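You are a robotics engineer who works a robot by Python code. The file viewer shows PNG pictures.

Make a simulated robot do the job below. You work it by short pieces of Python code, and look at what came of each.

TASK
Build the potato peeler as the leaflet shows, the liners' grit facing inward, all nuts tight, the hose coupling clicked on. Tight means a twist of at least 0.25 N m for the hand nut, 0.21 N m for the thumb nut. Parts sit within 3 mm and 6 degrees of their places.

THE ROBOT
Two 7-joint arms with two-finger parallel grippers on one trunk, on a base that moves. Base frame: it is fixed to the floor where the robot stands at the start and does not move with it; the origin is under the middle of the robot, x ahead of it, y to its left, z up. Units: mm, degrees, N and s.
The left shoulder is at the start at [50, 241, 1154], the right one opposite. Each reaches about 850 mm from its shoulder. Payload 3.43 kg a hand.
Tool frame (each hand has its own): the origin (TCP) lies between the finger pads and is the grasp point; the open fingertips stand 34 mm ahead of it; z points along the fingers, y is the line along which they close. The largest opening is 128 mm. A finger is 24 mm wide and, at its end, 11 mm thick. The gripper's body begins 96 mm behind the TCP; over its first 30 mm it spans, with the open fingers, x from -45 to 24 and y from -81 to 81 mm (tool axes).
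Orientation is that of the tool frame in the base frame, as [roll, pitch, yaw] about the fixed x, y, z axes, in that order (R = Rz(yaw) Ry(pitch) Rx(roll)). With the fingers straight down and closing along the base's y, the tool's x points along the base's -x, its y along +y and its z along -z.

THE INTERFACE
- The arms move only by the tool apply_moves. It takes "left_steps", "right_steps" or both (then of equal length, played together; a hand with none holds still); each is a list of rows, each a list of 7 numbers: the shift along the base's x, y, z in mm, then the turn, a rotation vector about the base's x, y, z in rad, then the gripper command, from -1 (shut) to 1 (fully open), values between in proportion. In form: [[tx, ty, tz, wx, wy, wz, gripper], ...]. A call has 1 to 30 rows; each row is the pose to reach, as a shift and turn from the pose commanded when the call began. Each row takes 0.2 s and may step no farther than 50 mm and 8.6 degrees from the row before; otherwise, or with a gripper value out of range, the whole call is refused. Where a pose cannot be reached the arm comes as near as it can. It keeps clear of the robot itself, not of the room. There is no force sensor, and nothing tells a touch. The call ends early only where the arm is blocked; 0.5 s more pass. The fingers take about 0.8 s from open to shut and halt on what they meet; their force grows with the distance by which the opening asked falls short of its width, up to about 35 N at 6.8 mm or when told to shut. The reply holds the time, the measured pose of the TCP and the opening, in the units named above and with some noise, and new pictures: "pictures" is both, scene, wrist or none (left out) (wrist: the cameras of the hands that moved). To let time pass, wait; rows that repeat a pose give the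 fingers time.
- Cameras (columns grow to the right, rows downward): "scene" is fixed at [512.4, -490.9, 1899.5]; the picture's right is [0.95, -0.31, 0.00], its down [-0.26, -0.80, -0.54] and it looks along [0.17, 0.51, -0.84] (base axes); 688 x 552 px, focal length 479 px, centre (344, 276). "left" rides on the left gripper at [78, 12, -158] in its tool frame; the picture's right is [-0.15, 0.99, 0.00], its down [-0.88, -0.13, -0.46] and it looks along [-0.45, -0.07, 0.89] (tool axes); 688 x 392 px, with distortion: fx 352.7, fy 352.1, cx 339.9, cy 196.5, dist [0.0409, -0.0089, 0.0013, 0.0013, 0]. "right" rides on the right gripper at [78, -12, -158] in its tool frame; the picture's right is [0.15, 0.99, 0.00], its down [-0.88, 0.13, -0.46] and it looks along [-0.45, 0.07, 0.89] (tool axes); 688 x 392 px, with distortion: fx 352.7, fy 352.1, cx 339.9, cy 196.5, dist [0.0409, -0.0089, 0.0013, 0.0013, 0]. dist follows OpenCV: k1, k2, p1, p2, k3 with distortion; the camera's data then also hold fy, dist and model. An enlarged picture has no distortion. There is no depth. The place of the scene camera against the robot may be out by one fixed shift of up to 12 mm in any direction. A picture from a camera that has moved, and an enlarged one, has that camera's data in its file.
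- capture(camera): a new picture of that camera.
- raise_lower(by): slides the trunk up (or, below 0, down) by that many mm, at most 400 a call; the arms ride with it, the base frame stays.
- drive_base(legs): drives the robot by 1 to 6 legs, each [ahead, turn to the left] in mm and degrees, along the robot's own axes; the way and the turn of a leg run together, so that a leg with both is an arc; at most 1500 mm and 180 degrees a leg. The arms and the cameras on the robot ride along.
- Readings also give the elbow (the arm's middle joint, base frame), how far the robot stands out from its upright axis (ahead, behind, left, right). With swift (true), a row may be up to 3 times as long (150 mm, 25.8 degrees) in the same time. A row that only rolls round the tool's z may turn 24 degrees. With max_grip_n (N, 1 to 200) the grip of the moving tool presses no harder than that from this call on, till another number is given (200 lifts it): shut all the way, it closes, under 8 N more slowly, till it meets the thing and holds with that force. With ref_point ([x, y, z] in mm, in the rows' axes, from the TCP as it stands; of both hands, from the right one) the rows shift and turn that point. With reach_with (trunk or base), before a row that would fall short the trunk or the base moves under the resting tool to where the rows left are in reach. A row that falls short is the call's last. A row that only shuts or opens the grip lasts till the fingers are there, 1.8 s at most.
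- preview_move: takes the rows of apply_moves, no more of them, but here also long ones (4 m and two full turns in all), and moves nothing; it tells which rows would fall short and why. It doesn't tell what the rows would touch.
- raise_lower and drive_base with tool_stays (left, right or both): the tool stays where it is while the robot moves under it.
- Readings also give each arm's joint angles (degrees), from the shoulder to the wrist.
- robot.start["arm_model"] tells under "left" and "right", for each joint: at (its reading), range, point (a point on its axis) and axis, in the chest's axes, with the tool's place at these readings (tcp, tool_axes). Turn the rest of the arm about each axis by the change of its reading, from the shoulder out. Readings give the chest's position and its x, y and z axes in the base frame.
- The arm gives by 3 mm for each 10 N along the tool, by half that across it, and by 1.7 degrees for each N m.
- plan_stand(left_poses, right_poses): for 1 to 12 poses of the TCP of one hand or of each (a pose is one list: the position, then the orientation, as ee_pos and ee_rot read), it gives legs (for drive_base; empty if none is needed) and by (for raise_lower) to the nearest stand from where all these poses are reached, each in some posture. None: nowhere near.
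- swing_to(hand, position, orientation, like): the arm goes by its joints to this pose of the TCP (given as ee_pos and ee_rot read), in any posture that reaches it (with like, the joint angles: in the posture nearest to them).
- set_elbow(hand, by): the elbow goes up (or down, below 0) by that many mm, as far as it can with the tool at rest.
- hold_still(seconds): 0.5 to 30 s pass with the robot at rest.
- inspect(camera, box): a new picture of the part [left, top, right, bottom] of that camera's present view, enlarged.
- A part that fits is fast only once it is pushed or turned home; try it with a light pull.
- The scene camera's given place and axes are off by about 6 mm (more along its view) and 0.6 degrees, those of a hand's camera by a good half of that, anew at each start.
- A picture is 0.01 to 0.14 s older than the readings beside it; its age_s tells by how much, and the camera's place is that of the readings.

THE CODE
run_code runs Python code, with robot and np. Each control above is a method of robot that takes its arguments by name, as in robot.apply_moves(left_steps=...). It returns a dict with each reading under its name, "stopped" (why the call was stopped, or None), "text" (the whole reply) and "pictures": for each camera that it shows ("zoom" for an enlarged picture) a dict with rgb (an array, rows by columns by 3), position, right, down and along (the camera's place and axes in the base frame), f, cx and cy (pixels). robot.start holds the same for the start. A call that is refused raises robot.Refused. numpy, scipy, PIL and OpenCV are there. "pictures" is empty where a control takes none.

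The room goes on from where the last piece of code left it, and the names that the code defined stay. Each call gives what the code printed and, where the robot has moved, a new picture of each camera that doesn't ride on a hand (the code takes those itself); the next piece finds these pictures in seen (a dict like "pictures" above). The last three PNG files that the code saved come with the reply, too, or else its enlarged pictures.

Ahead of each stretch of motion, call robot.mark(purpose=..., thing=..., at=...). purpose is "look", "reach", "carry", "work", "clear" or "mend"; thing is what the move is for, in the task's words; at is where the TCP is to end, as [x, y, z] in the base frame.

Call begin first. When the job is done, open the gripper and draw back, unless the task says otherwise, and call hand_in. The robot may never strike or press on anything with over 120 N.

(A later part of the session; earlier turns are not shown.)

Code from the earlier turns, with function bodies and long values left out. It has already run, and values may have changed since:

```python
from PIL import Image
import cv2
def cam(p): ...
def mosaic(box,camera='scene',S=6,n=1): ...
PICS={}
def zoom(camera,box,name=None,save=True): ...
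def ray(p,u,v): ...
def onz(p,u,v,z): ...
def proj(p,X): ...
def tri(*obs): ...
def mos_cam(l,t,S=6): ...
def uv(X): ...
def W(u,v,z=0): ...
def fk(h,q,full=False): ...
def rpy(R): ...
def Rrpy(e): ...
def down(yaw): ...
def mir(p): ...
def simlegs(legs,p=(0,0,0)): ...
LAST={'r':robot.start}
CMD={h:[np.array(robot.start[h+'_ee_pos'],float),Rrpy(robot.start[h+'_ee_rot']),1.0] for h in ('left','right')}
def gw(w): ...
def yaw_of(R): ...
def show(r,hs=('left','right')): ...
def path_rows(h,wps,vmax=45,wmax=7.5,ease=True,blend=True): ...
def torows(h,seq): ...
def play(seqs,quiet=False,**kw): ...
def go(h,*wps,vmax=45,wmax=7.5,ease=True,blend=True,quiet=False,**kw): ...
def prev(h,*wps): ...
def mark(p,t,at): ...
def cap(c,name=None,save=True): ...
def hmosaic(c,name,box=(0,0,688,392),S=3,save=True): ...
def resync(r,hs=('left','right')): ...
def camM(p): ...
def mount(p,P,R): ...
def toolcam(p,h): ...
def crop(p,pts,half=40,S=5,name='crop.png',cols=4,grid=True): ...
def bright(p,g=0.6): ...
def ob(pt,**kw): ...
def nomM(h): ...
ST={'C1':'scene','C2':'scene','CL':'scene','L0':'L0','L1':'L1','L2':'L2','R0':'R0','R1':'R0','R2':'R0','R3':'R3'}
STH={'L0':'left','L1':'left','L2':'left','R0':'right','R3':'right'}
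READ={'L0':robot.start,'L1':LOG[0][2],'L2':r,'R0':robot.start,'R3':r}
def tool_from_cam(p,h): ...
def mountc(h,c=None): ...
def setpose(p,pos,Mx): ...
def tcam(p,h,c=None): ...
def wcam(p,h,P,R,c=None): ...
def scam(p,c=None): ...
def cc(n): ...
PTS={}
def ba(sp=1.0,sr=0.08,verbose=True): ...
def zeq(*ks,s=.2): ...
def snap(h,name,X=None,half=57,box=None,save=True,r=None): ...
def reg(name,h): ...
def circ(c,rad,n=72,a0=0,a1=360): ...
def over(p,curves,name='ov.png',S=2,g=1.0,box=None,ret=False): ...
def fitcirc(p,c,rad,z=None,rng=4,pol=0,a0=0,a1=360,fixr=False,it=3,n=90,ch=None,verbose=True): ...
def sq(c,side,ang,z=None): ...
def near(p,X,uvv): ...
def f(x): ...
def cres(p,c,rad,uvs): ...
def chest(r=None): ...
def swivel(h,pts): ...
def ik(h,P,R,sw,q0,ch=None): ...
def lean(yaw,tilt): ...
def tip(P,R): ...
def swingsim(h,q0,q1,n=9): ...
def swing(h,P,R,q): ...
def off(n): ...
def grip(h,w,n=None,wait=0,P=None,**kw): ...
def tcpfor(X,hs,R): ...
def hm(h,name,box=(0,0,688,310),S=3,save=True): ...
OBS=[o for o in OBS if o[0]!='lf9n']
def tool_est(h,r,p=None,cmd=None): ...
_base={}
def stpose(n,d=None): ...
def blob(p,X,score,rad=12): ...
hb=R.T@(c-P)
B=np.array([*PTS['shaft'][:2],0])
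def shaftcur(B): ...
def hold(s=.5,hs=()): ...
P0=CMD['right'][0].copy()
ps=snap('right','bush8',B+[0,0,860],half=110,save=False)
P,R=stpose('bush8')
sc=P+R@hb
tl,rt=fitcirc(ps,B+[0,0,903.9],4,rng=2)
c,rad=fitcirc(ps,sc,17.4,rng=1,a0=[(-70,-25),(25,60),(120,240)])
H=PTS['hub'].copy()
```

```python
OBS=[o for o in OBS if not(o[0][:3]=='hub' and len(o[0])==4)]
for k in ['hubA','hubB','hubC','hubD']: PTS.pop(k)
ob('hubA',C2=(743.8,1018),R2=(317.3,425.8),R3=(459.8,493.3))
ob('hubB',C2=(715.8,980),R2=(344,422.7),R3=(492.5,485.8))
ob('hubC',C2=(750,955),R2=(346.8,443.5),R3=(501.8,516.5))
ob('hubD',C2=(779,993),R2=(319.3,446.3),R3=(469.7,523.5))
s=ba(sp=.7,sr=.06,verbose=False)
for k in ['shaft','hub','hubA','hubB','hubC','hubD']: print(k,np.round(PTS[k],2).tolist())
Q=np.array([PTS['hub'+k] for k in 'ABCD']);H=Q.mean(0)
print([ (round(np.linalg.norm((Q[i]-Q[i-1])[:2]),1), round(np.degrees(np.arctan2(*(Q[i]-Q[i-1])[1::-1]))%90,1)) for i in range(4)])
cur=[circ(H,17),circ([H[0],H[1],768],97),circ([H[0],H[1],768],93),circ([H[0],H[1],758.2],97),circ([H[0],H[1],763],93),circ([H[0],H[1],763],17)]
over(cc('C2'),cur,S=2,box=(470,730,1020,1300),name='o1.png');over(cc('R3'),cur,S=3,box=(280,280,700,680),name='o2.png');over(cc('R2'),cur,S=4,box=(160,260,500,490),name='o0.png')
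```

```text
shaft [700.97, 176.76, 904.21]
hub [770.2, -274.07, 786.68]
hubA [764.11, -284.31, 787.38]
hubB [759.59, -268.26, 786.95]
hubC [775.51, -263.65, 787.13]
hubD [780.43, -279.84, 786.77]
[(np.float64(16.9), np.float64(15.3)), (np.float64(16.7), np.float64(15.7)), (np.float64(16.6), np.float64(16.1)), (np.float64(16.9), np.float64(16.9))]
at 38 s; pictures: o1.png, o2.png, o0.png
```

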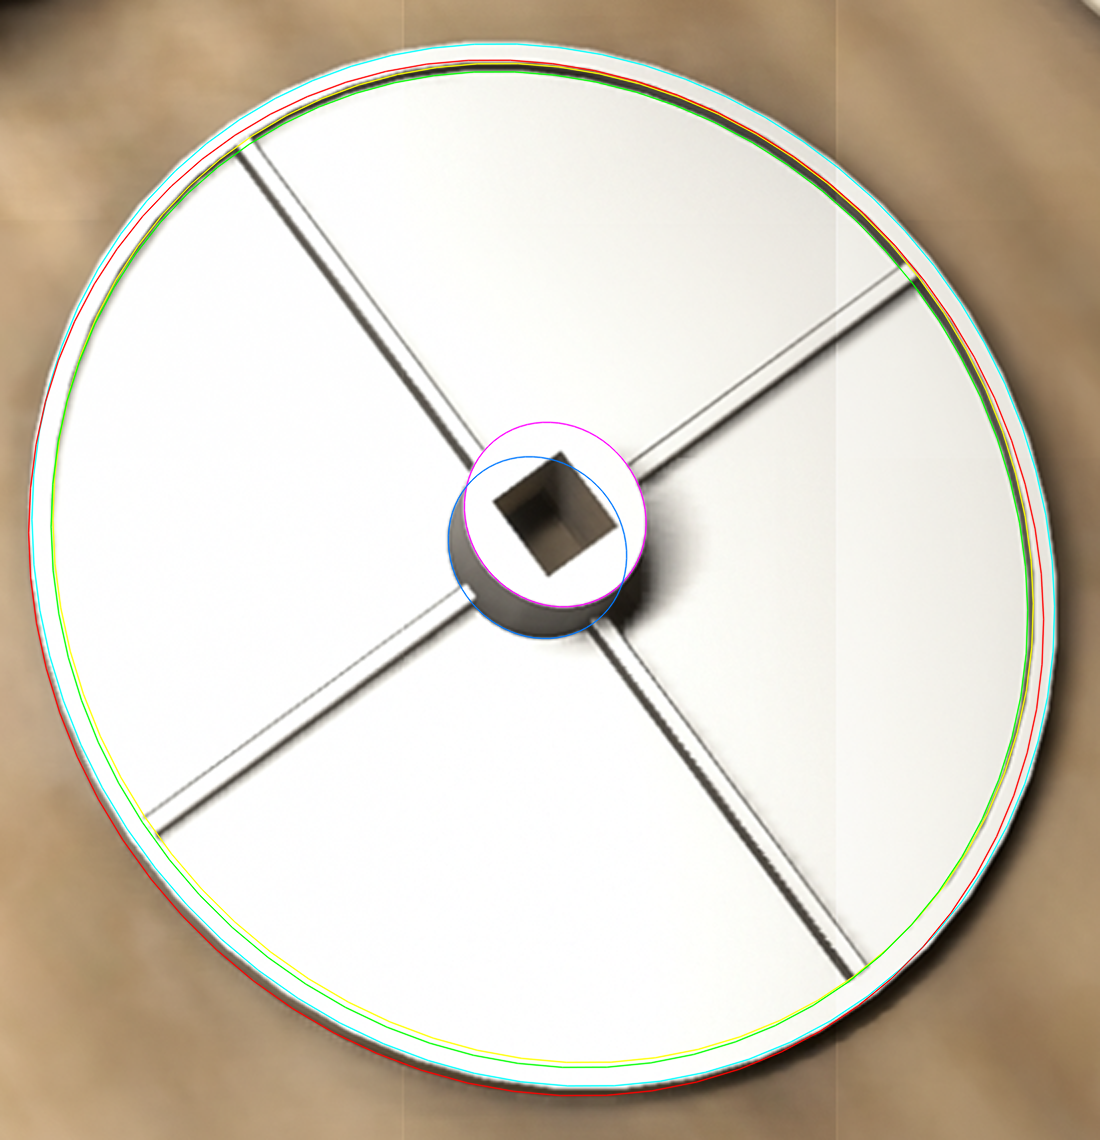

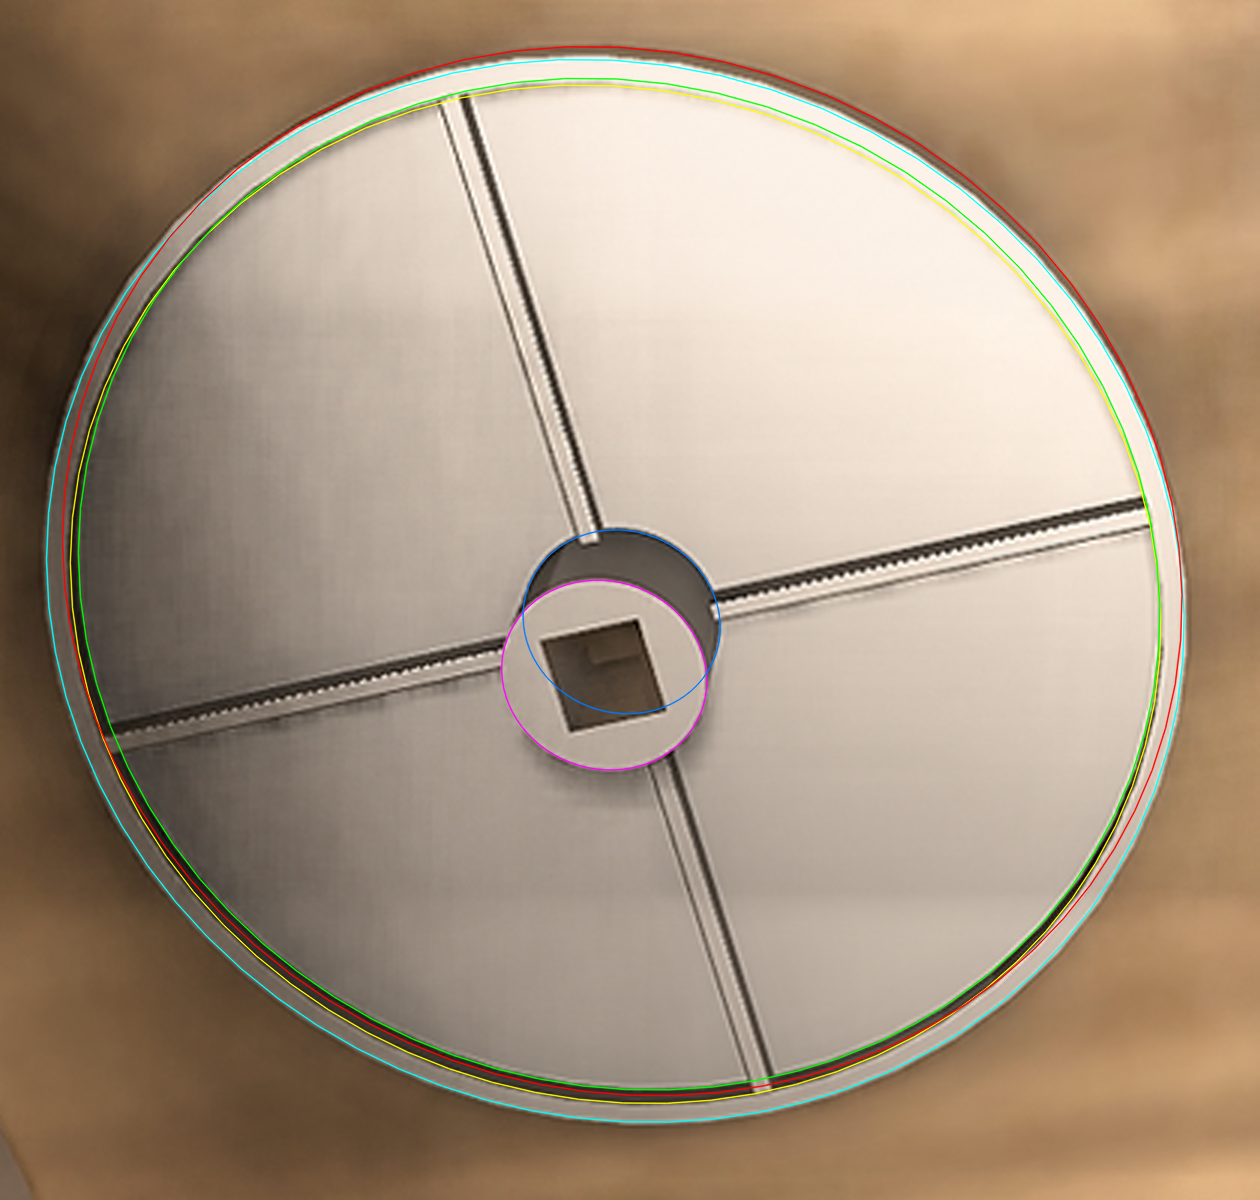

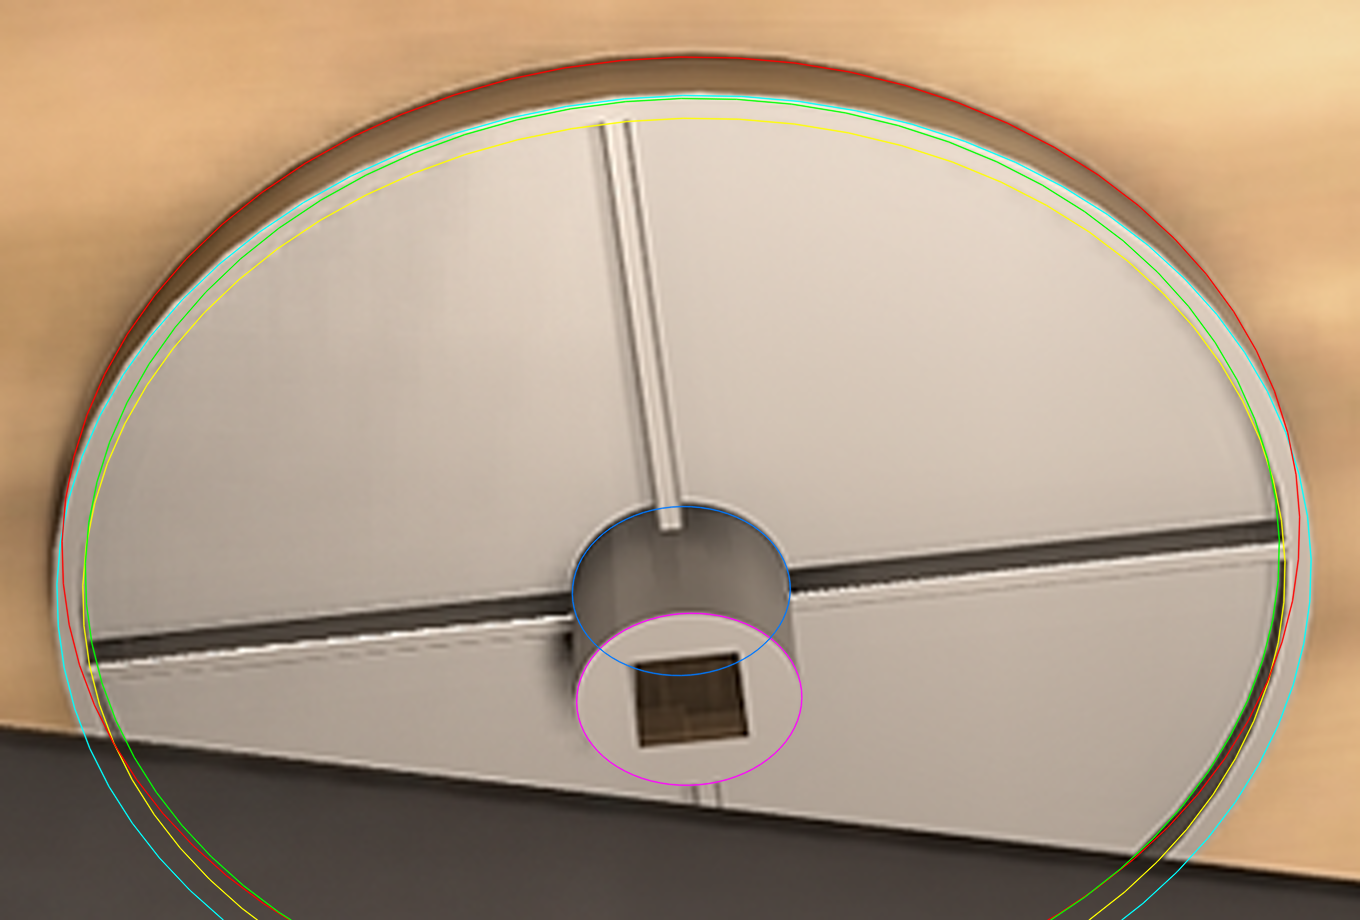

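```python
B=np.array([*PTS['shaft'][:2],0])
def rect(p,c,z,half=(30,30),S=8,ang=0,g=.7,grid=10,lab=True):
    """top-down view on plane z; image up = direction ang, right = ang-90"""
    a=np.radians(ang);e1=np.array([np.cos(a),np.sin(a),0]);e2=np.array([np.sin(a),-np.cos(a),0])
    hw,hh=half;xs=(np.arange(int(2*hw*S)))/S-hw;ys=hh-(np.arange(int(2*hh*S)))/S
    X=np.array([c[0],c[1],z])+xs[None,:,None]*e2+ys[:,None,None]*e1
    q=proj(p,X.reshape(-1,3)).reshape(len(ys),len(xs),2).astype(np.float32)
    im=np.ascontiguousarray(cv2.remap(bright(p,g),q[...,0],q[...,1],cv2.INTER_CUBIC))
    if grid:
        for k in range(-int(hw//grid)*grid,int(hw)+1,grid):
            for j in range(-int(hh//grid)*grid,int(hh)+1,grid):
                cv2.drawMarker(im,(int((k+hw)*S),int((hh-j)*S)),(255,0,255) if (k,j)!=(0,0) else (255,255,0),cv2.MARKER_CROSS,7,1)
    im[-1]=255;im[:,-1]=255
    return im
def tile(ims,cols,name='t.png'):
    ims=list(ims)
    while len(ims)%cols: ims.append(np.zeros_like(ims[0]))
    Image.fromarray(np.vstack([np.hstack(ims[i:i+cols]) for i in range(0,len(ims),cols)])).save(name)
def E(a): return np.array([np.cos(np.radians(a)),np.sin(np.radians(a)),0])
for k in ['studR','studFL','postFR','postBR']:
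    d=PTS[k]-B;print(k,PTS[k],np.hypot(d[0],d[1]),np.degrees(np.arctan2(d[1],d[0])))
A0=17.6;ZP=952.6
ims=[]
for n,a,side in [('L4',A0+150,A0+180),('L4',A0+210,A0+180),('L4',A0-30,A0),('L4',A0+30,A0),('R3',A0+210,A0+180),('C1',A0+150,A0+180),('C1',A0+210,A0+180),('C1',A0+90,A0+60)]:
    sg=1 if a<side else -1
    ims.append(rect(cc(n),B+105*E(side)+sg*60*E(side-90),ZP,(25,25),8,side))
tile(ims,4)
```

```text
studR [739.9  55.2 997.3] 127.65621841857079 -72.22591680922244
studFL [576.3 204.8 997.3] 127.82616816415869 167.31040644505487
postFR [614.6  82.3 952.9] 128.00456453082106 -132.44188168529547
postBR [824.5 149.3 952.8] 126.50893082966284 -12.549437599910837
at 38 s; pictures: t.png
```

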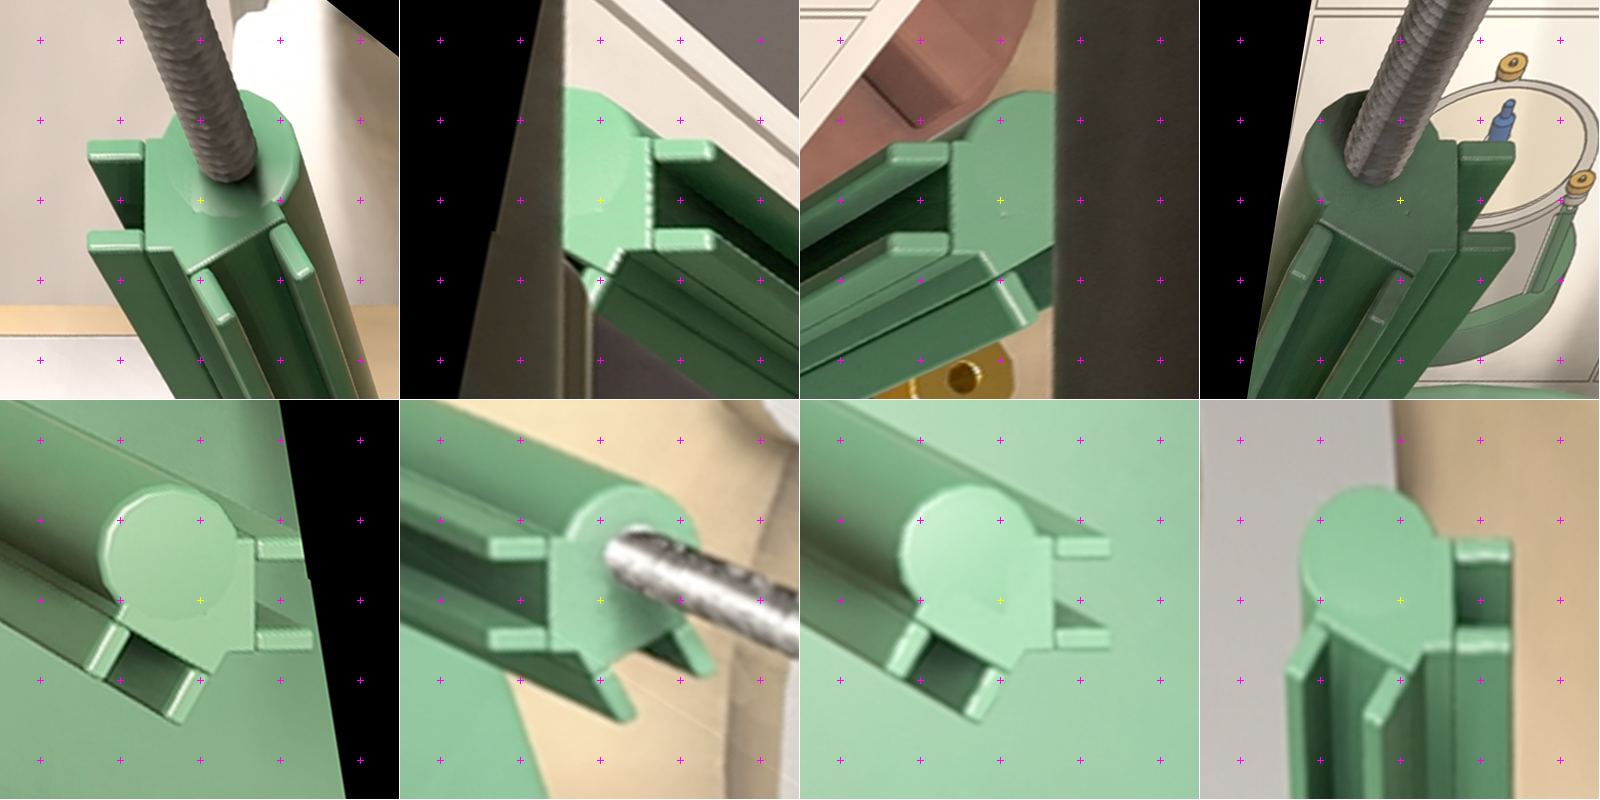

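```python
mark('clear','brass bush',B+[0,0,1040])
P0=CMD['right'][0].copy()
grip('right',50,quiet=True)
Pg=np.array([H[0],H[1],767+34])
wps=[(P0+[0,0,90],None,52),(P0+[15,-50,170],-3,52),(np.array([745,-110,1040]),-18,54),(Pg+[-2,20,130],-27,54),(Pg+[0,0,55],-29,54)]
seq=path_rows('right',wps)
k=[i for i,s_ in enumerate(seq) if s_[0][2]>1030][0]+1
mark('reach','disc',Pg)
r=play({'right':seq})
ps=snap('right','disc1',H,half=100,save=False)
cap('right','f')
over(ps,[circ(H,17),sq(H,16.7,16)],S=2,g=1)
pq=snap('scene','b',B+[0,0,860],half=57)
```

```text
right pos [ 771.  -275.5  855.6] err [ 1.1 -1.5 -0.4] yaw -29.1 rerr [ 0.09 -0.05 -0.1 ] w 53.6 q [  91.2   52.9 -104.    68.3  -84.4   78.1 -141.7] chestz 1150.6 t 43.0
at 43 s; pictures: scene, f.png, ov.png, b.png
```

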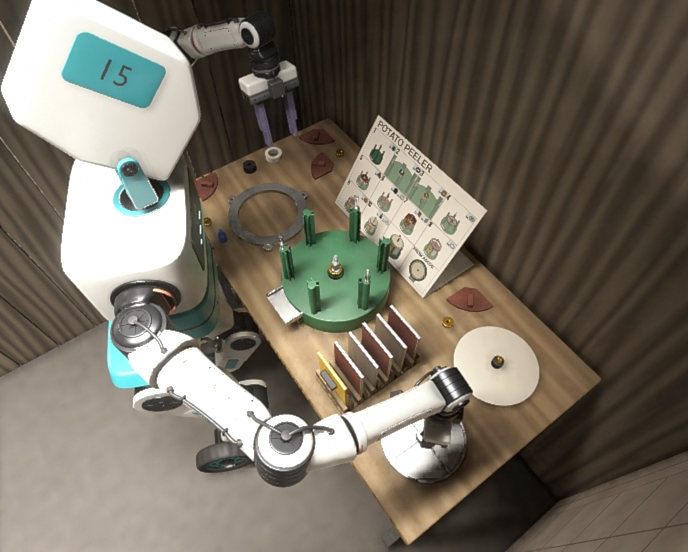

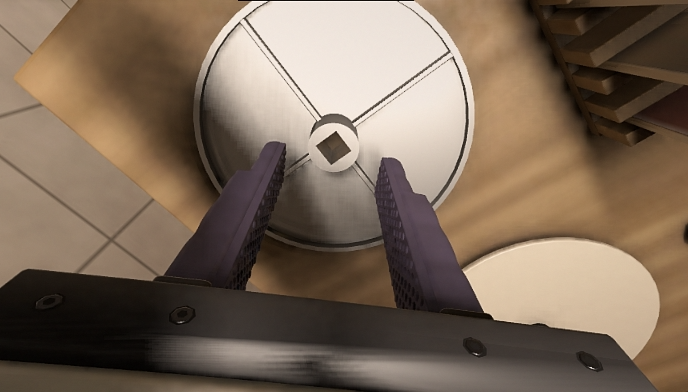

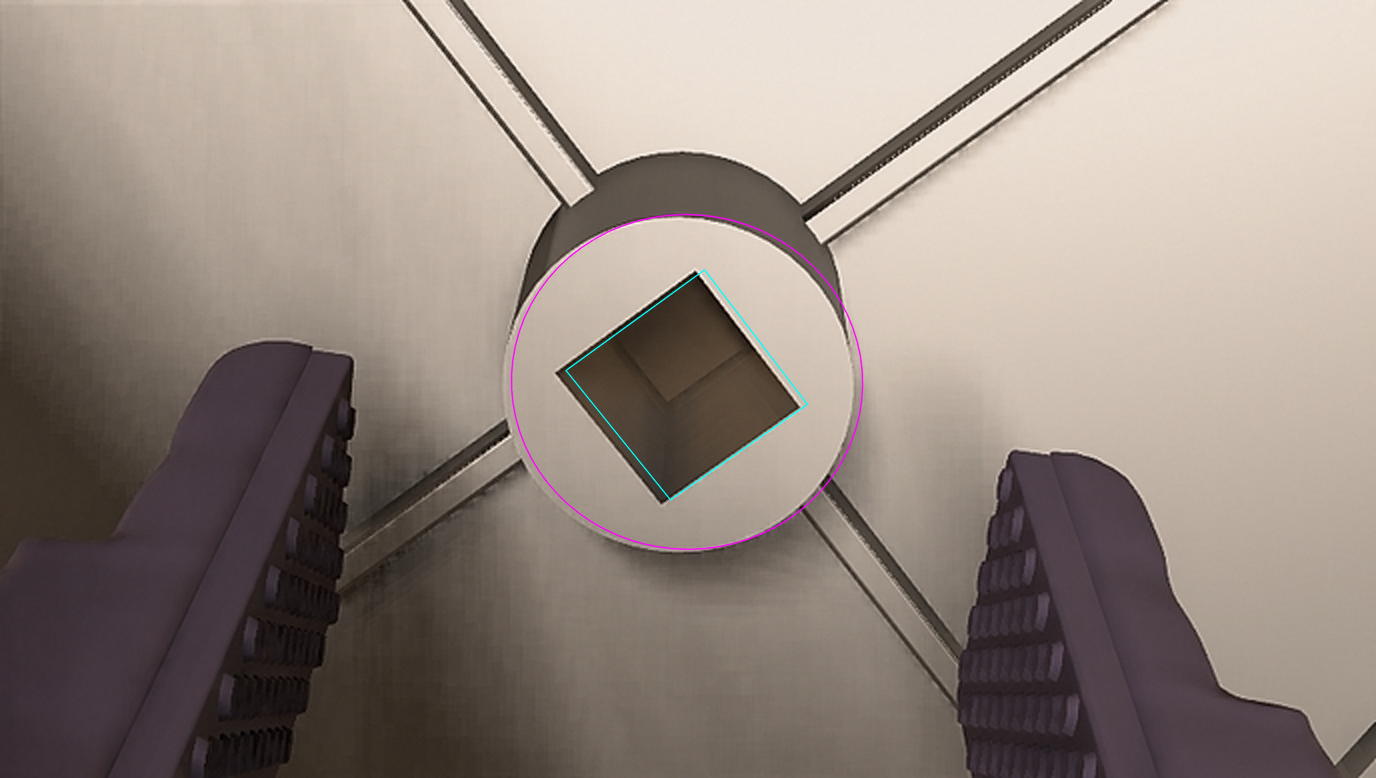

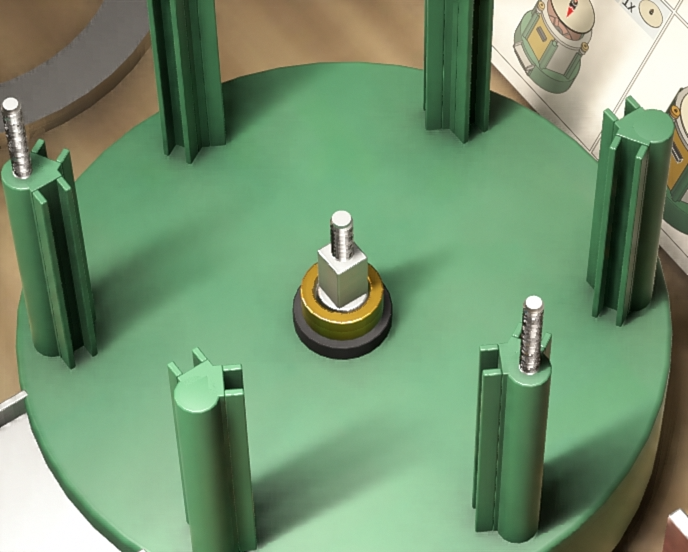

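```python
Qc=np.array([onz(ps,u/2,v/2,787) for u,v in [(556,372),(696,271),(800,407),(662,503)]]);c=Qc.mean(0);print(c,H)
print([ (round(np.linalg.norm((Qc[i]-Qc[i-1])[:2]),1), round(np.degrees(np.arctan2(*(Qc[i]-Qc[i-1])[1::-1]))%90,1)) for i in range(4)])
ob('hubA',disc1=(278-.25,186-.25));ob('hubB',disc1=(348-.25,135.3));ob('hubC',disc1=(399.8,203.3));ob('hubD',disc1=(330.8,251.3))
d,dr=off('disc1');print(d,dr)
Pg=np.array([c[0],c[1],768+34])-d
r=go('right',(Pg+[0,0,25],None,50),(Pg,None,48),vmax=25)
r=grip('right',0,n=200)
ps=snap('right','disc2',H,half=100,save=False)
pf=hm('right','disc2f',S=2)
over(ps,[circ(H,17),sq(H,16.7,16)],S=2,g=1)
```

```text
[ 770.  -274.8  787. ] [ 769.9 -274.   787.1]
[(np.float64(16.9), np.float64(16.0)), (np.float64(16.9), np.float64(15.8)), (np.float64(16.9), np.float64(15.9)), (np.float64(16.8), np.float64(15.9))]
[ 0.3 -1.5 -0.5] [ 0.  -0.1 -0.1]
right pos [ 768.7 -274.4  803.9] err [-0.9 -1.1  1.4] yaw -29.1 rerr [ 0.14  0.04 -0.1 ] w 53.6 q [  85.1   51.1 -104.3   65.4  -85.1   72.1 -142.4] chestz 1150.6 t 44.7
right pos [ 768.6 -274.8  803.9] err [-1.  -1.5  1.4] yaw -29.1 rerr [ 0.14  0.04 -0.1 ] w 33.6 q [  85.1   51.1 -104.3   65.4  -85.1   72.1 -142.4] chestz 1150.6 t 45.3
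at 45 s; pictures: scene, disc2f.png, ov.png
```

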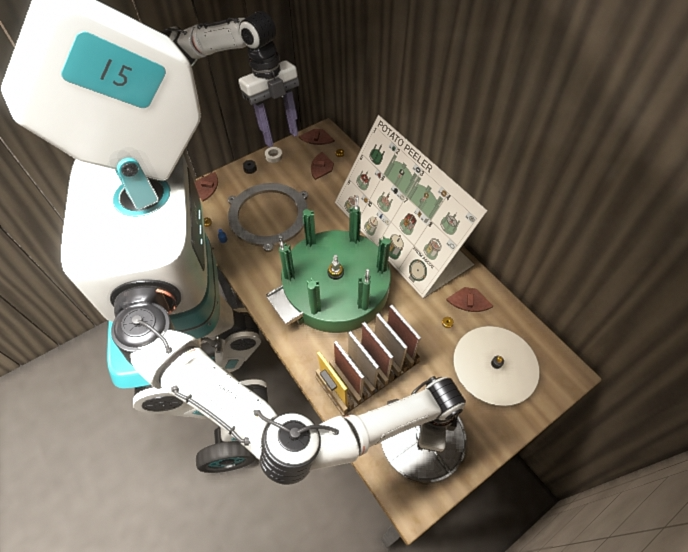

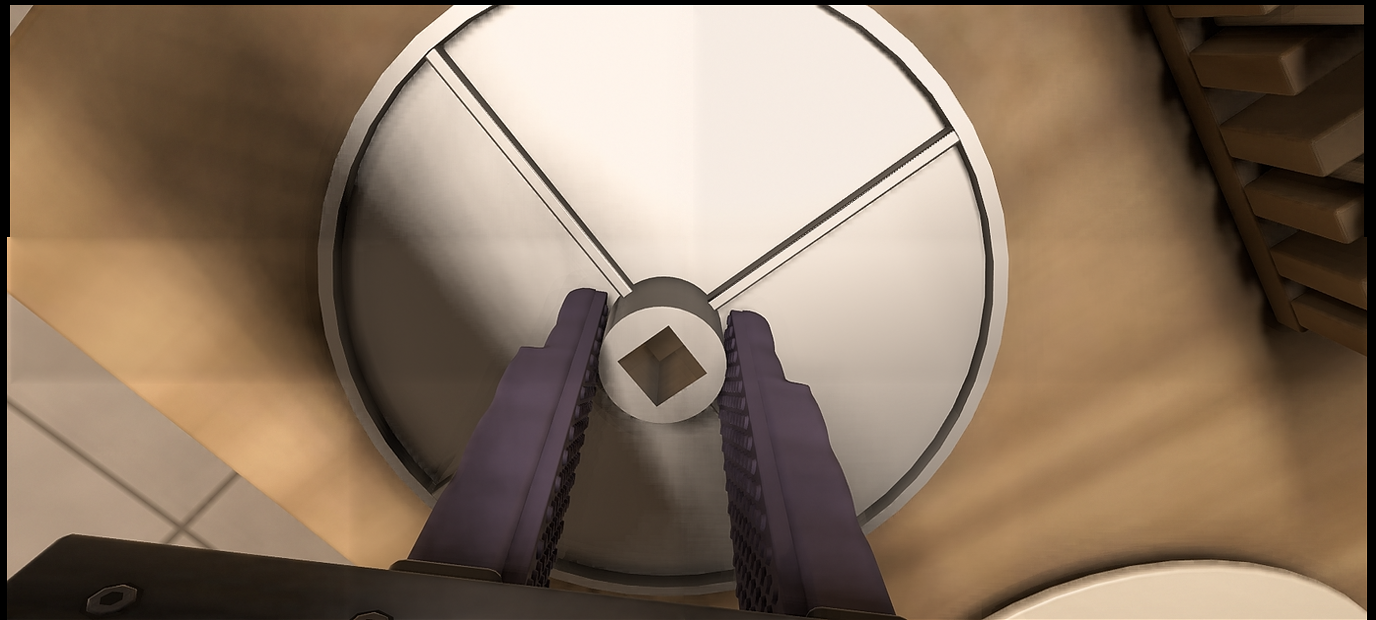

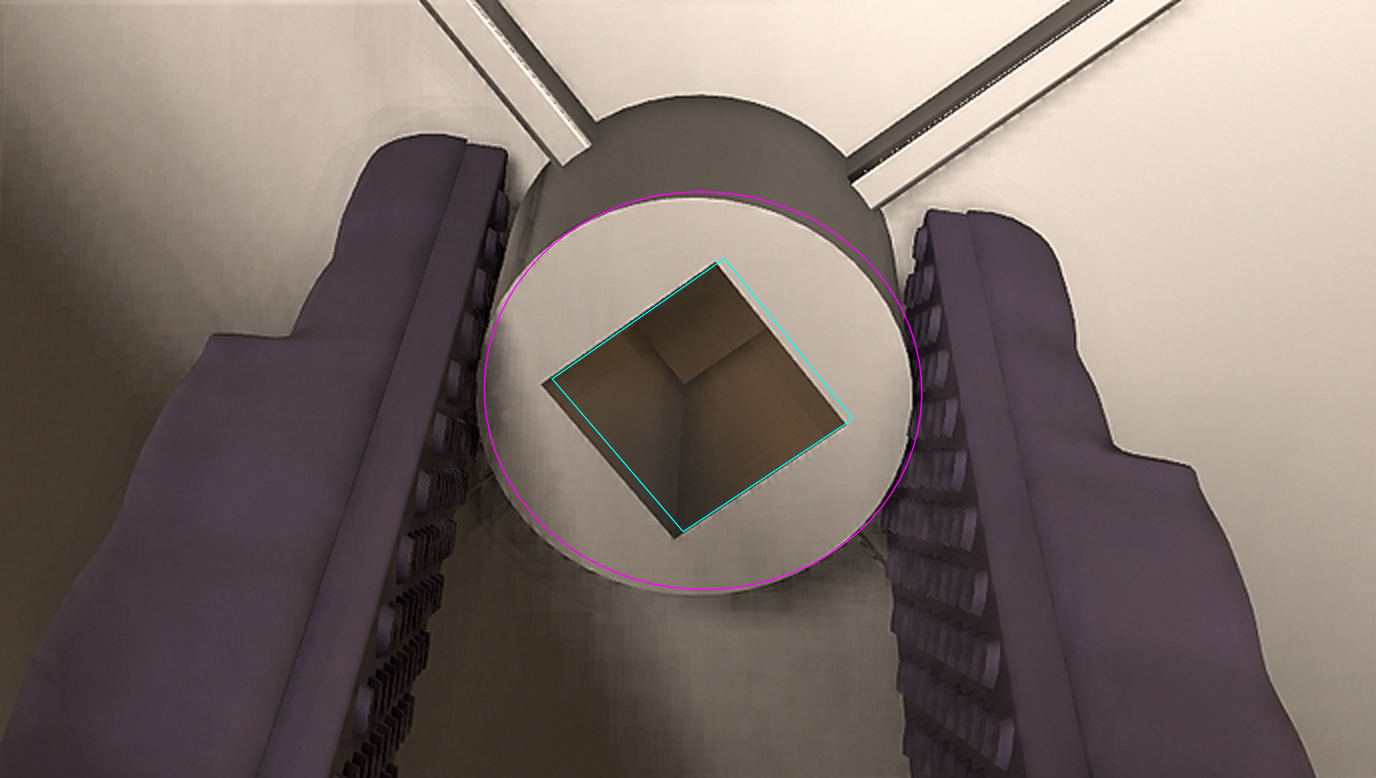

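```python
Qc=np.array([onz(ps,u/2-.25,v/2-.25,787) for u,v in [(541,384),(717,262),(846,424),(675,539)]]);c=Qc.mean(0)
P,R=stpose('disc2');hd=R.T@(c-P);print('hub top in tool',hd)
HQ=(Qc-P)@R
Rt=down(-29+1.7)
d=np.array([0.3,-0.6,0.5])
T=tcpfor(B+[0,0,940],hd,Rt)-d
mark('carry','disc',tcpfor(B+[0,0,881],hd,Rt))
P0=CMD['right'][0].copy()
r=go('right',(P0+[0,-3,120],None,None),(np.array([765,-225,1000]),None,None),(np.array([738,-60,1068]),None,None),(np.array([T[0]+2,T[1]-14,1068]),Rt,None),(T+[0,0,60],None,None),(T,None,None),vmax=38)
pf=hm('right','disc3f',S=2)
ps=snap('right','disc3',B+[0,0,940],half=100,save=False)
P,R=stpose('disc3');sc=P+R@hd;print(sc-B)
over(ps,[np.vstack([HQ,HQ[:1]])@R.T+P,circ(B+[0,0,904.2],4)],S=2,g=1)
```

```text
hub top in tool [-0.6 -0.  16.1]
right pos [700.4 175.7 956.6] err [ 0.3 -2.   1. ] yaw -27.3 rerr [ 0.26 -0.36  0.  ] w 33.5 q [103.    8.7 -98.5  89.3 -77.2  83.6 -79.2] chestz 1154.0 t 50.0
[ -0.   -1.5 940.3]
at 50 s; pictures: scene, disc3f.png, ov.png
```

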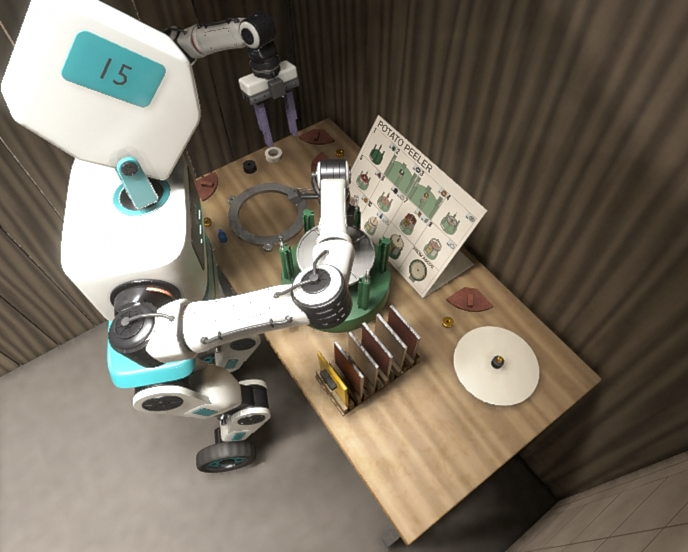

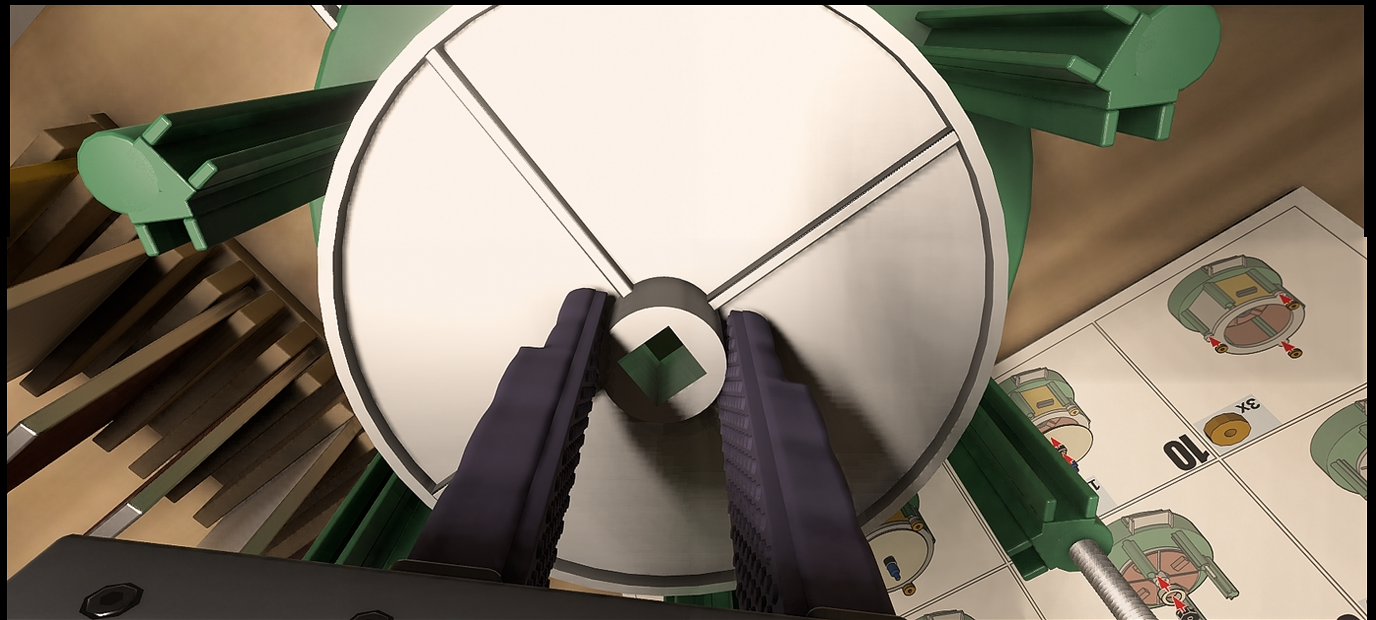

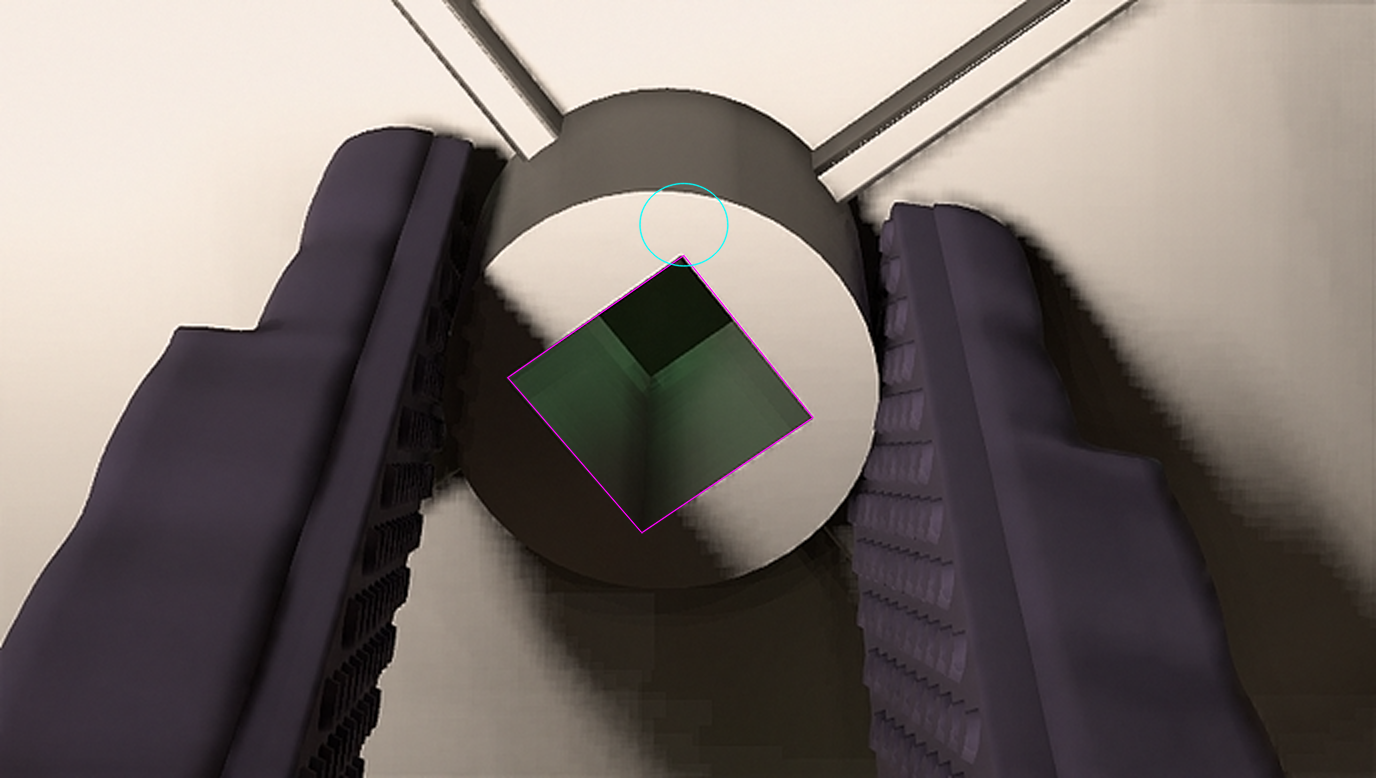

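```python
def ribs(B,z=None,sides=range(6),a0=None):
    z=ZP if z is None else z;out=[]
    for k in sides:
        a=(A0 if a0 is None else a0)+60*k;n=E(a);t=E(a+90)
        for sg in(1,-1):
            out.append(np.array([B+n*r_+t*sg*s_+[0,0,z] for r_,s_ in [(112.5,53.3),(112.5,46),(109.9,46),(109.9,53.3),(101.4,53.3),(101.4,46),(98.8,46),(98.8,53.3)]]))
    return out
over(pf,ribs(B,sides=[0,1,2,3,4]),S=1,name='o1.png')
P0=CMD['right'][0].copy()
r=go('right',(P0+[0,1.3,-6],None,None),(P0+[0,1.3,-29.5],None,None),vmax=12)
ps=snap('right','disc4',B+[0,0,910],half=100,save=False)
P,R=stpose('disc4');sc=P+R@hd;print(sc-B)
over(ps,[np.vstack([HQ,HQ[:1]])@R.T+P,circ(B+[0,0,904.2],4)],S=2,g=.7)
```

```text
right pos [700.2 178.  927.3] err [ 0.1 -1.   1.2] yaw -27.3 rerr [ 0.26 -0.36  0.  ] w 33.5 q [ 100.2    8.2 -100.5   89.4  -79.8   81.   -78.6] chestz 1154.0 t 51.2
[ -0.1   0.9 911.2]
at 51 s; pictures: scene, o1.png, ov.png
```

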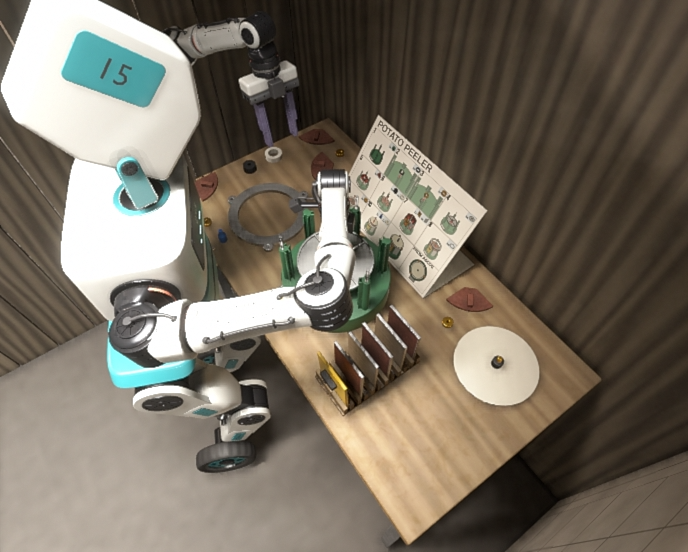

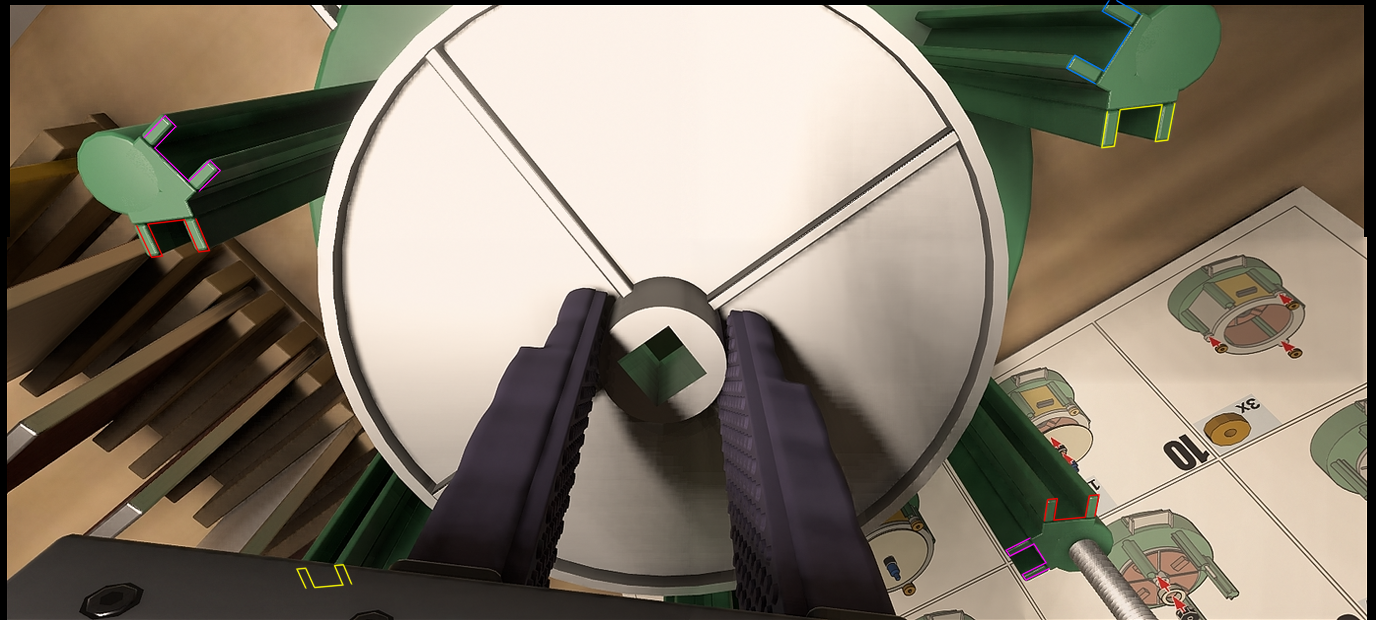

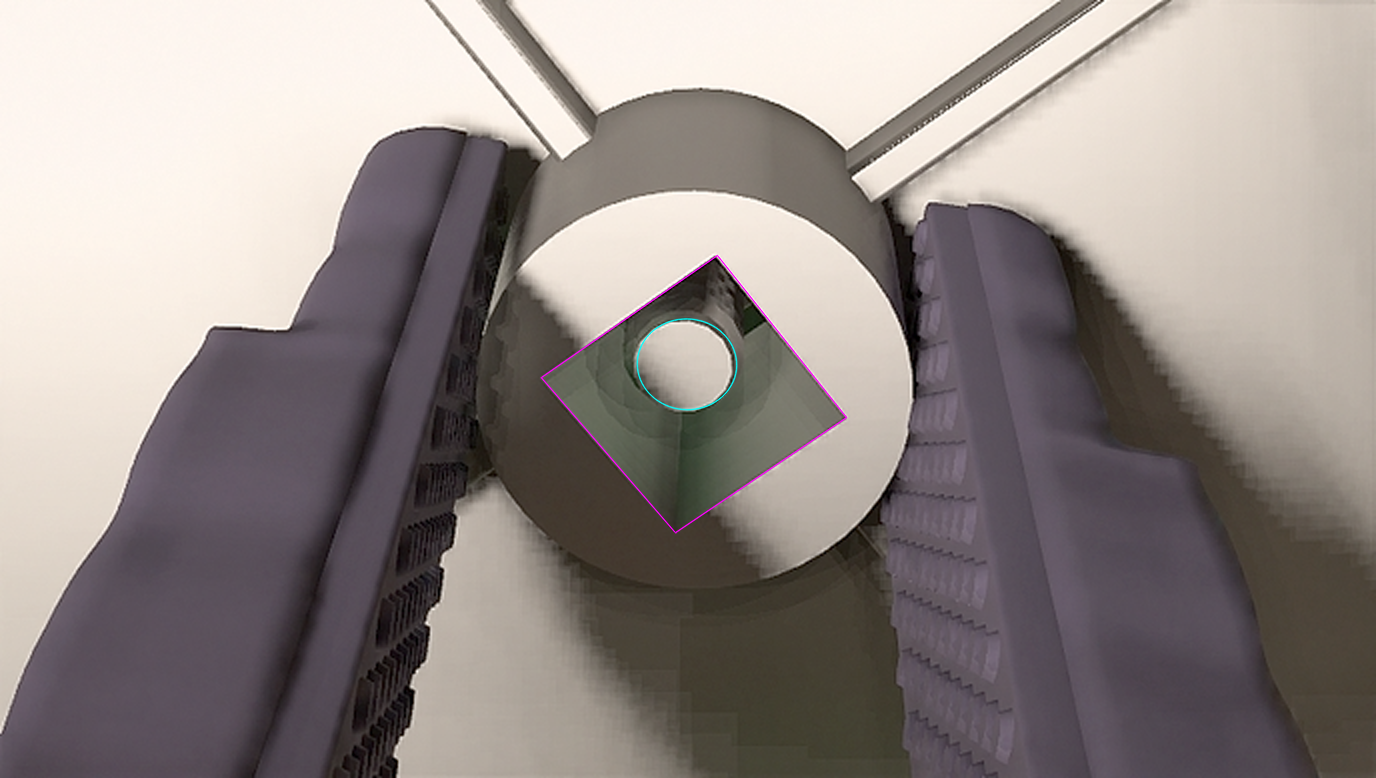

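```python
P0=CMD['right'][0].copy()
r=go('right',(P0+[0.1,-0.8,-2.2],None,None))
def hubcheck(name):
    ps=snap('right',name,B+[0,0,905],half=100,save=False)
    P,R=stpose(name);sc=P+R@hd
    tl,rt=fitcirc(ps,B+[0,0,904.2],3.95,rng=1.2,fixr=True);print('hub',sc-B,'rel',sc-tl)
    over(ps,[np.vstack([HQ,HQ[:1]])@R.T+P,circ(tl,4)],S=2,g=.7);return sc-tl
e=hubcheck('disc5')
```

```text
right pos [699.8 175.8 925.7] err [-0.4 -2.4  1.8] yaw -27.3 rerr [ 0.35 -0.41  0.  ] w 33.5 q [ 100.     8.3 -100.6   89.6  -80.1   80.8  -78.6] chestz 1154.0 t 51.7
circle [701.05, 176.27, 904.2] r 3.95 mad 0.03 n 90
hub [ -0.1  -0.1 909. ] rel [-0.2  0.4  4.8]
at 52 s; pictures: scene, ov.png
```

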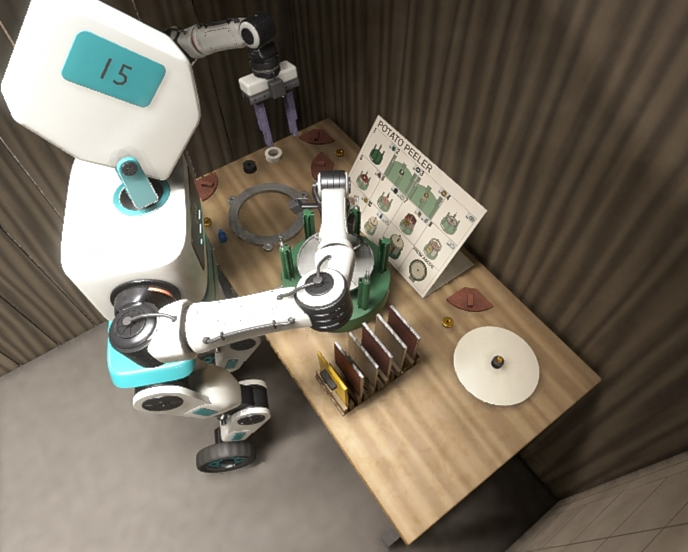

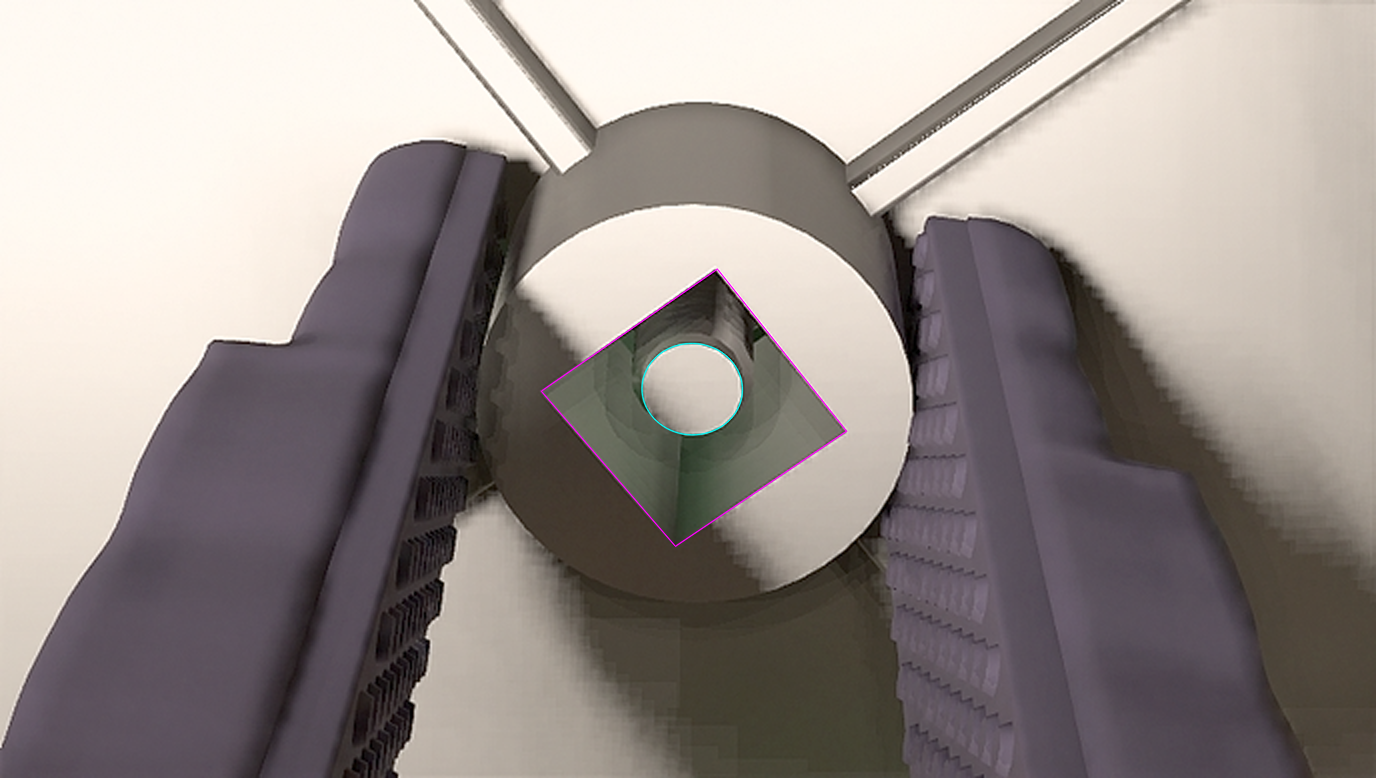

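```python
P0=CMD['right'][0].copy()
r=go('right',(P0+[0.15,-0.3,-9],None,None),vmax=5)
e=hubcheck('disc6')
if e[2]<-2.5:
    P0=CMD['right'][0].copy()
    r=go('right',(P0+[-e[0]*.5,-e[1]*.5,-19.5],None,None),vmax=8)
    e=hubcheck('disc7')
```

```text
right pos [700.9 177.  913.5] err [ 0.5 -0.9 -1.4] yaw -27.3 rerr [ 0.26 -0.36  0.  ] w 33.5 q [ 100.1    8.  -102.2   89.5  -79.9   79.3  -78.7] chestz 1151.9 t 52.9
circle [700.95, 176.41, 904.2] r 3.95 mad 0.02 n 90
hub [  0.5  -0.3 898.5] rel [ 0.5  0.1 -5.7]
right pos [700.  177.6 895.7] err [-0.1 -0.2  0.3] yaw -27.3 rerr [ 0.26 -0.36  0.  ] w 33.5 q [  98.4    7.7 -103.4   89.3  -81.5   77.8  -78.4] chestz 1152.0 t 54.0
circle [700.61, 176.89, 904.2] r 3.95 mad 0.02 n 90
hub [ -0.2   0.4 880.5] rel [  0.2   0.3 -23.7]
at 54 s; pictures: scene, ov.png
```

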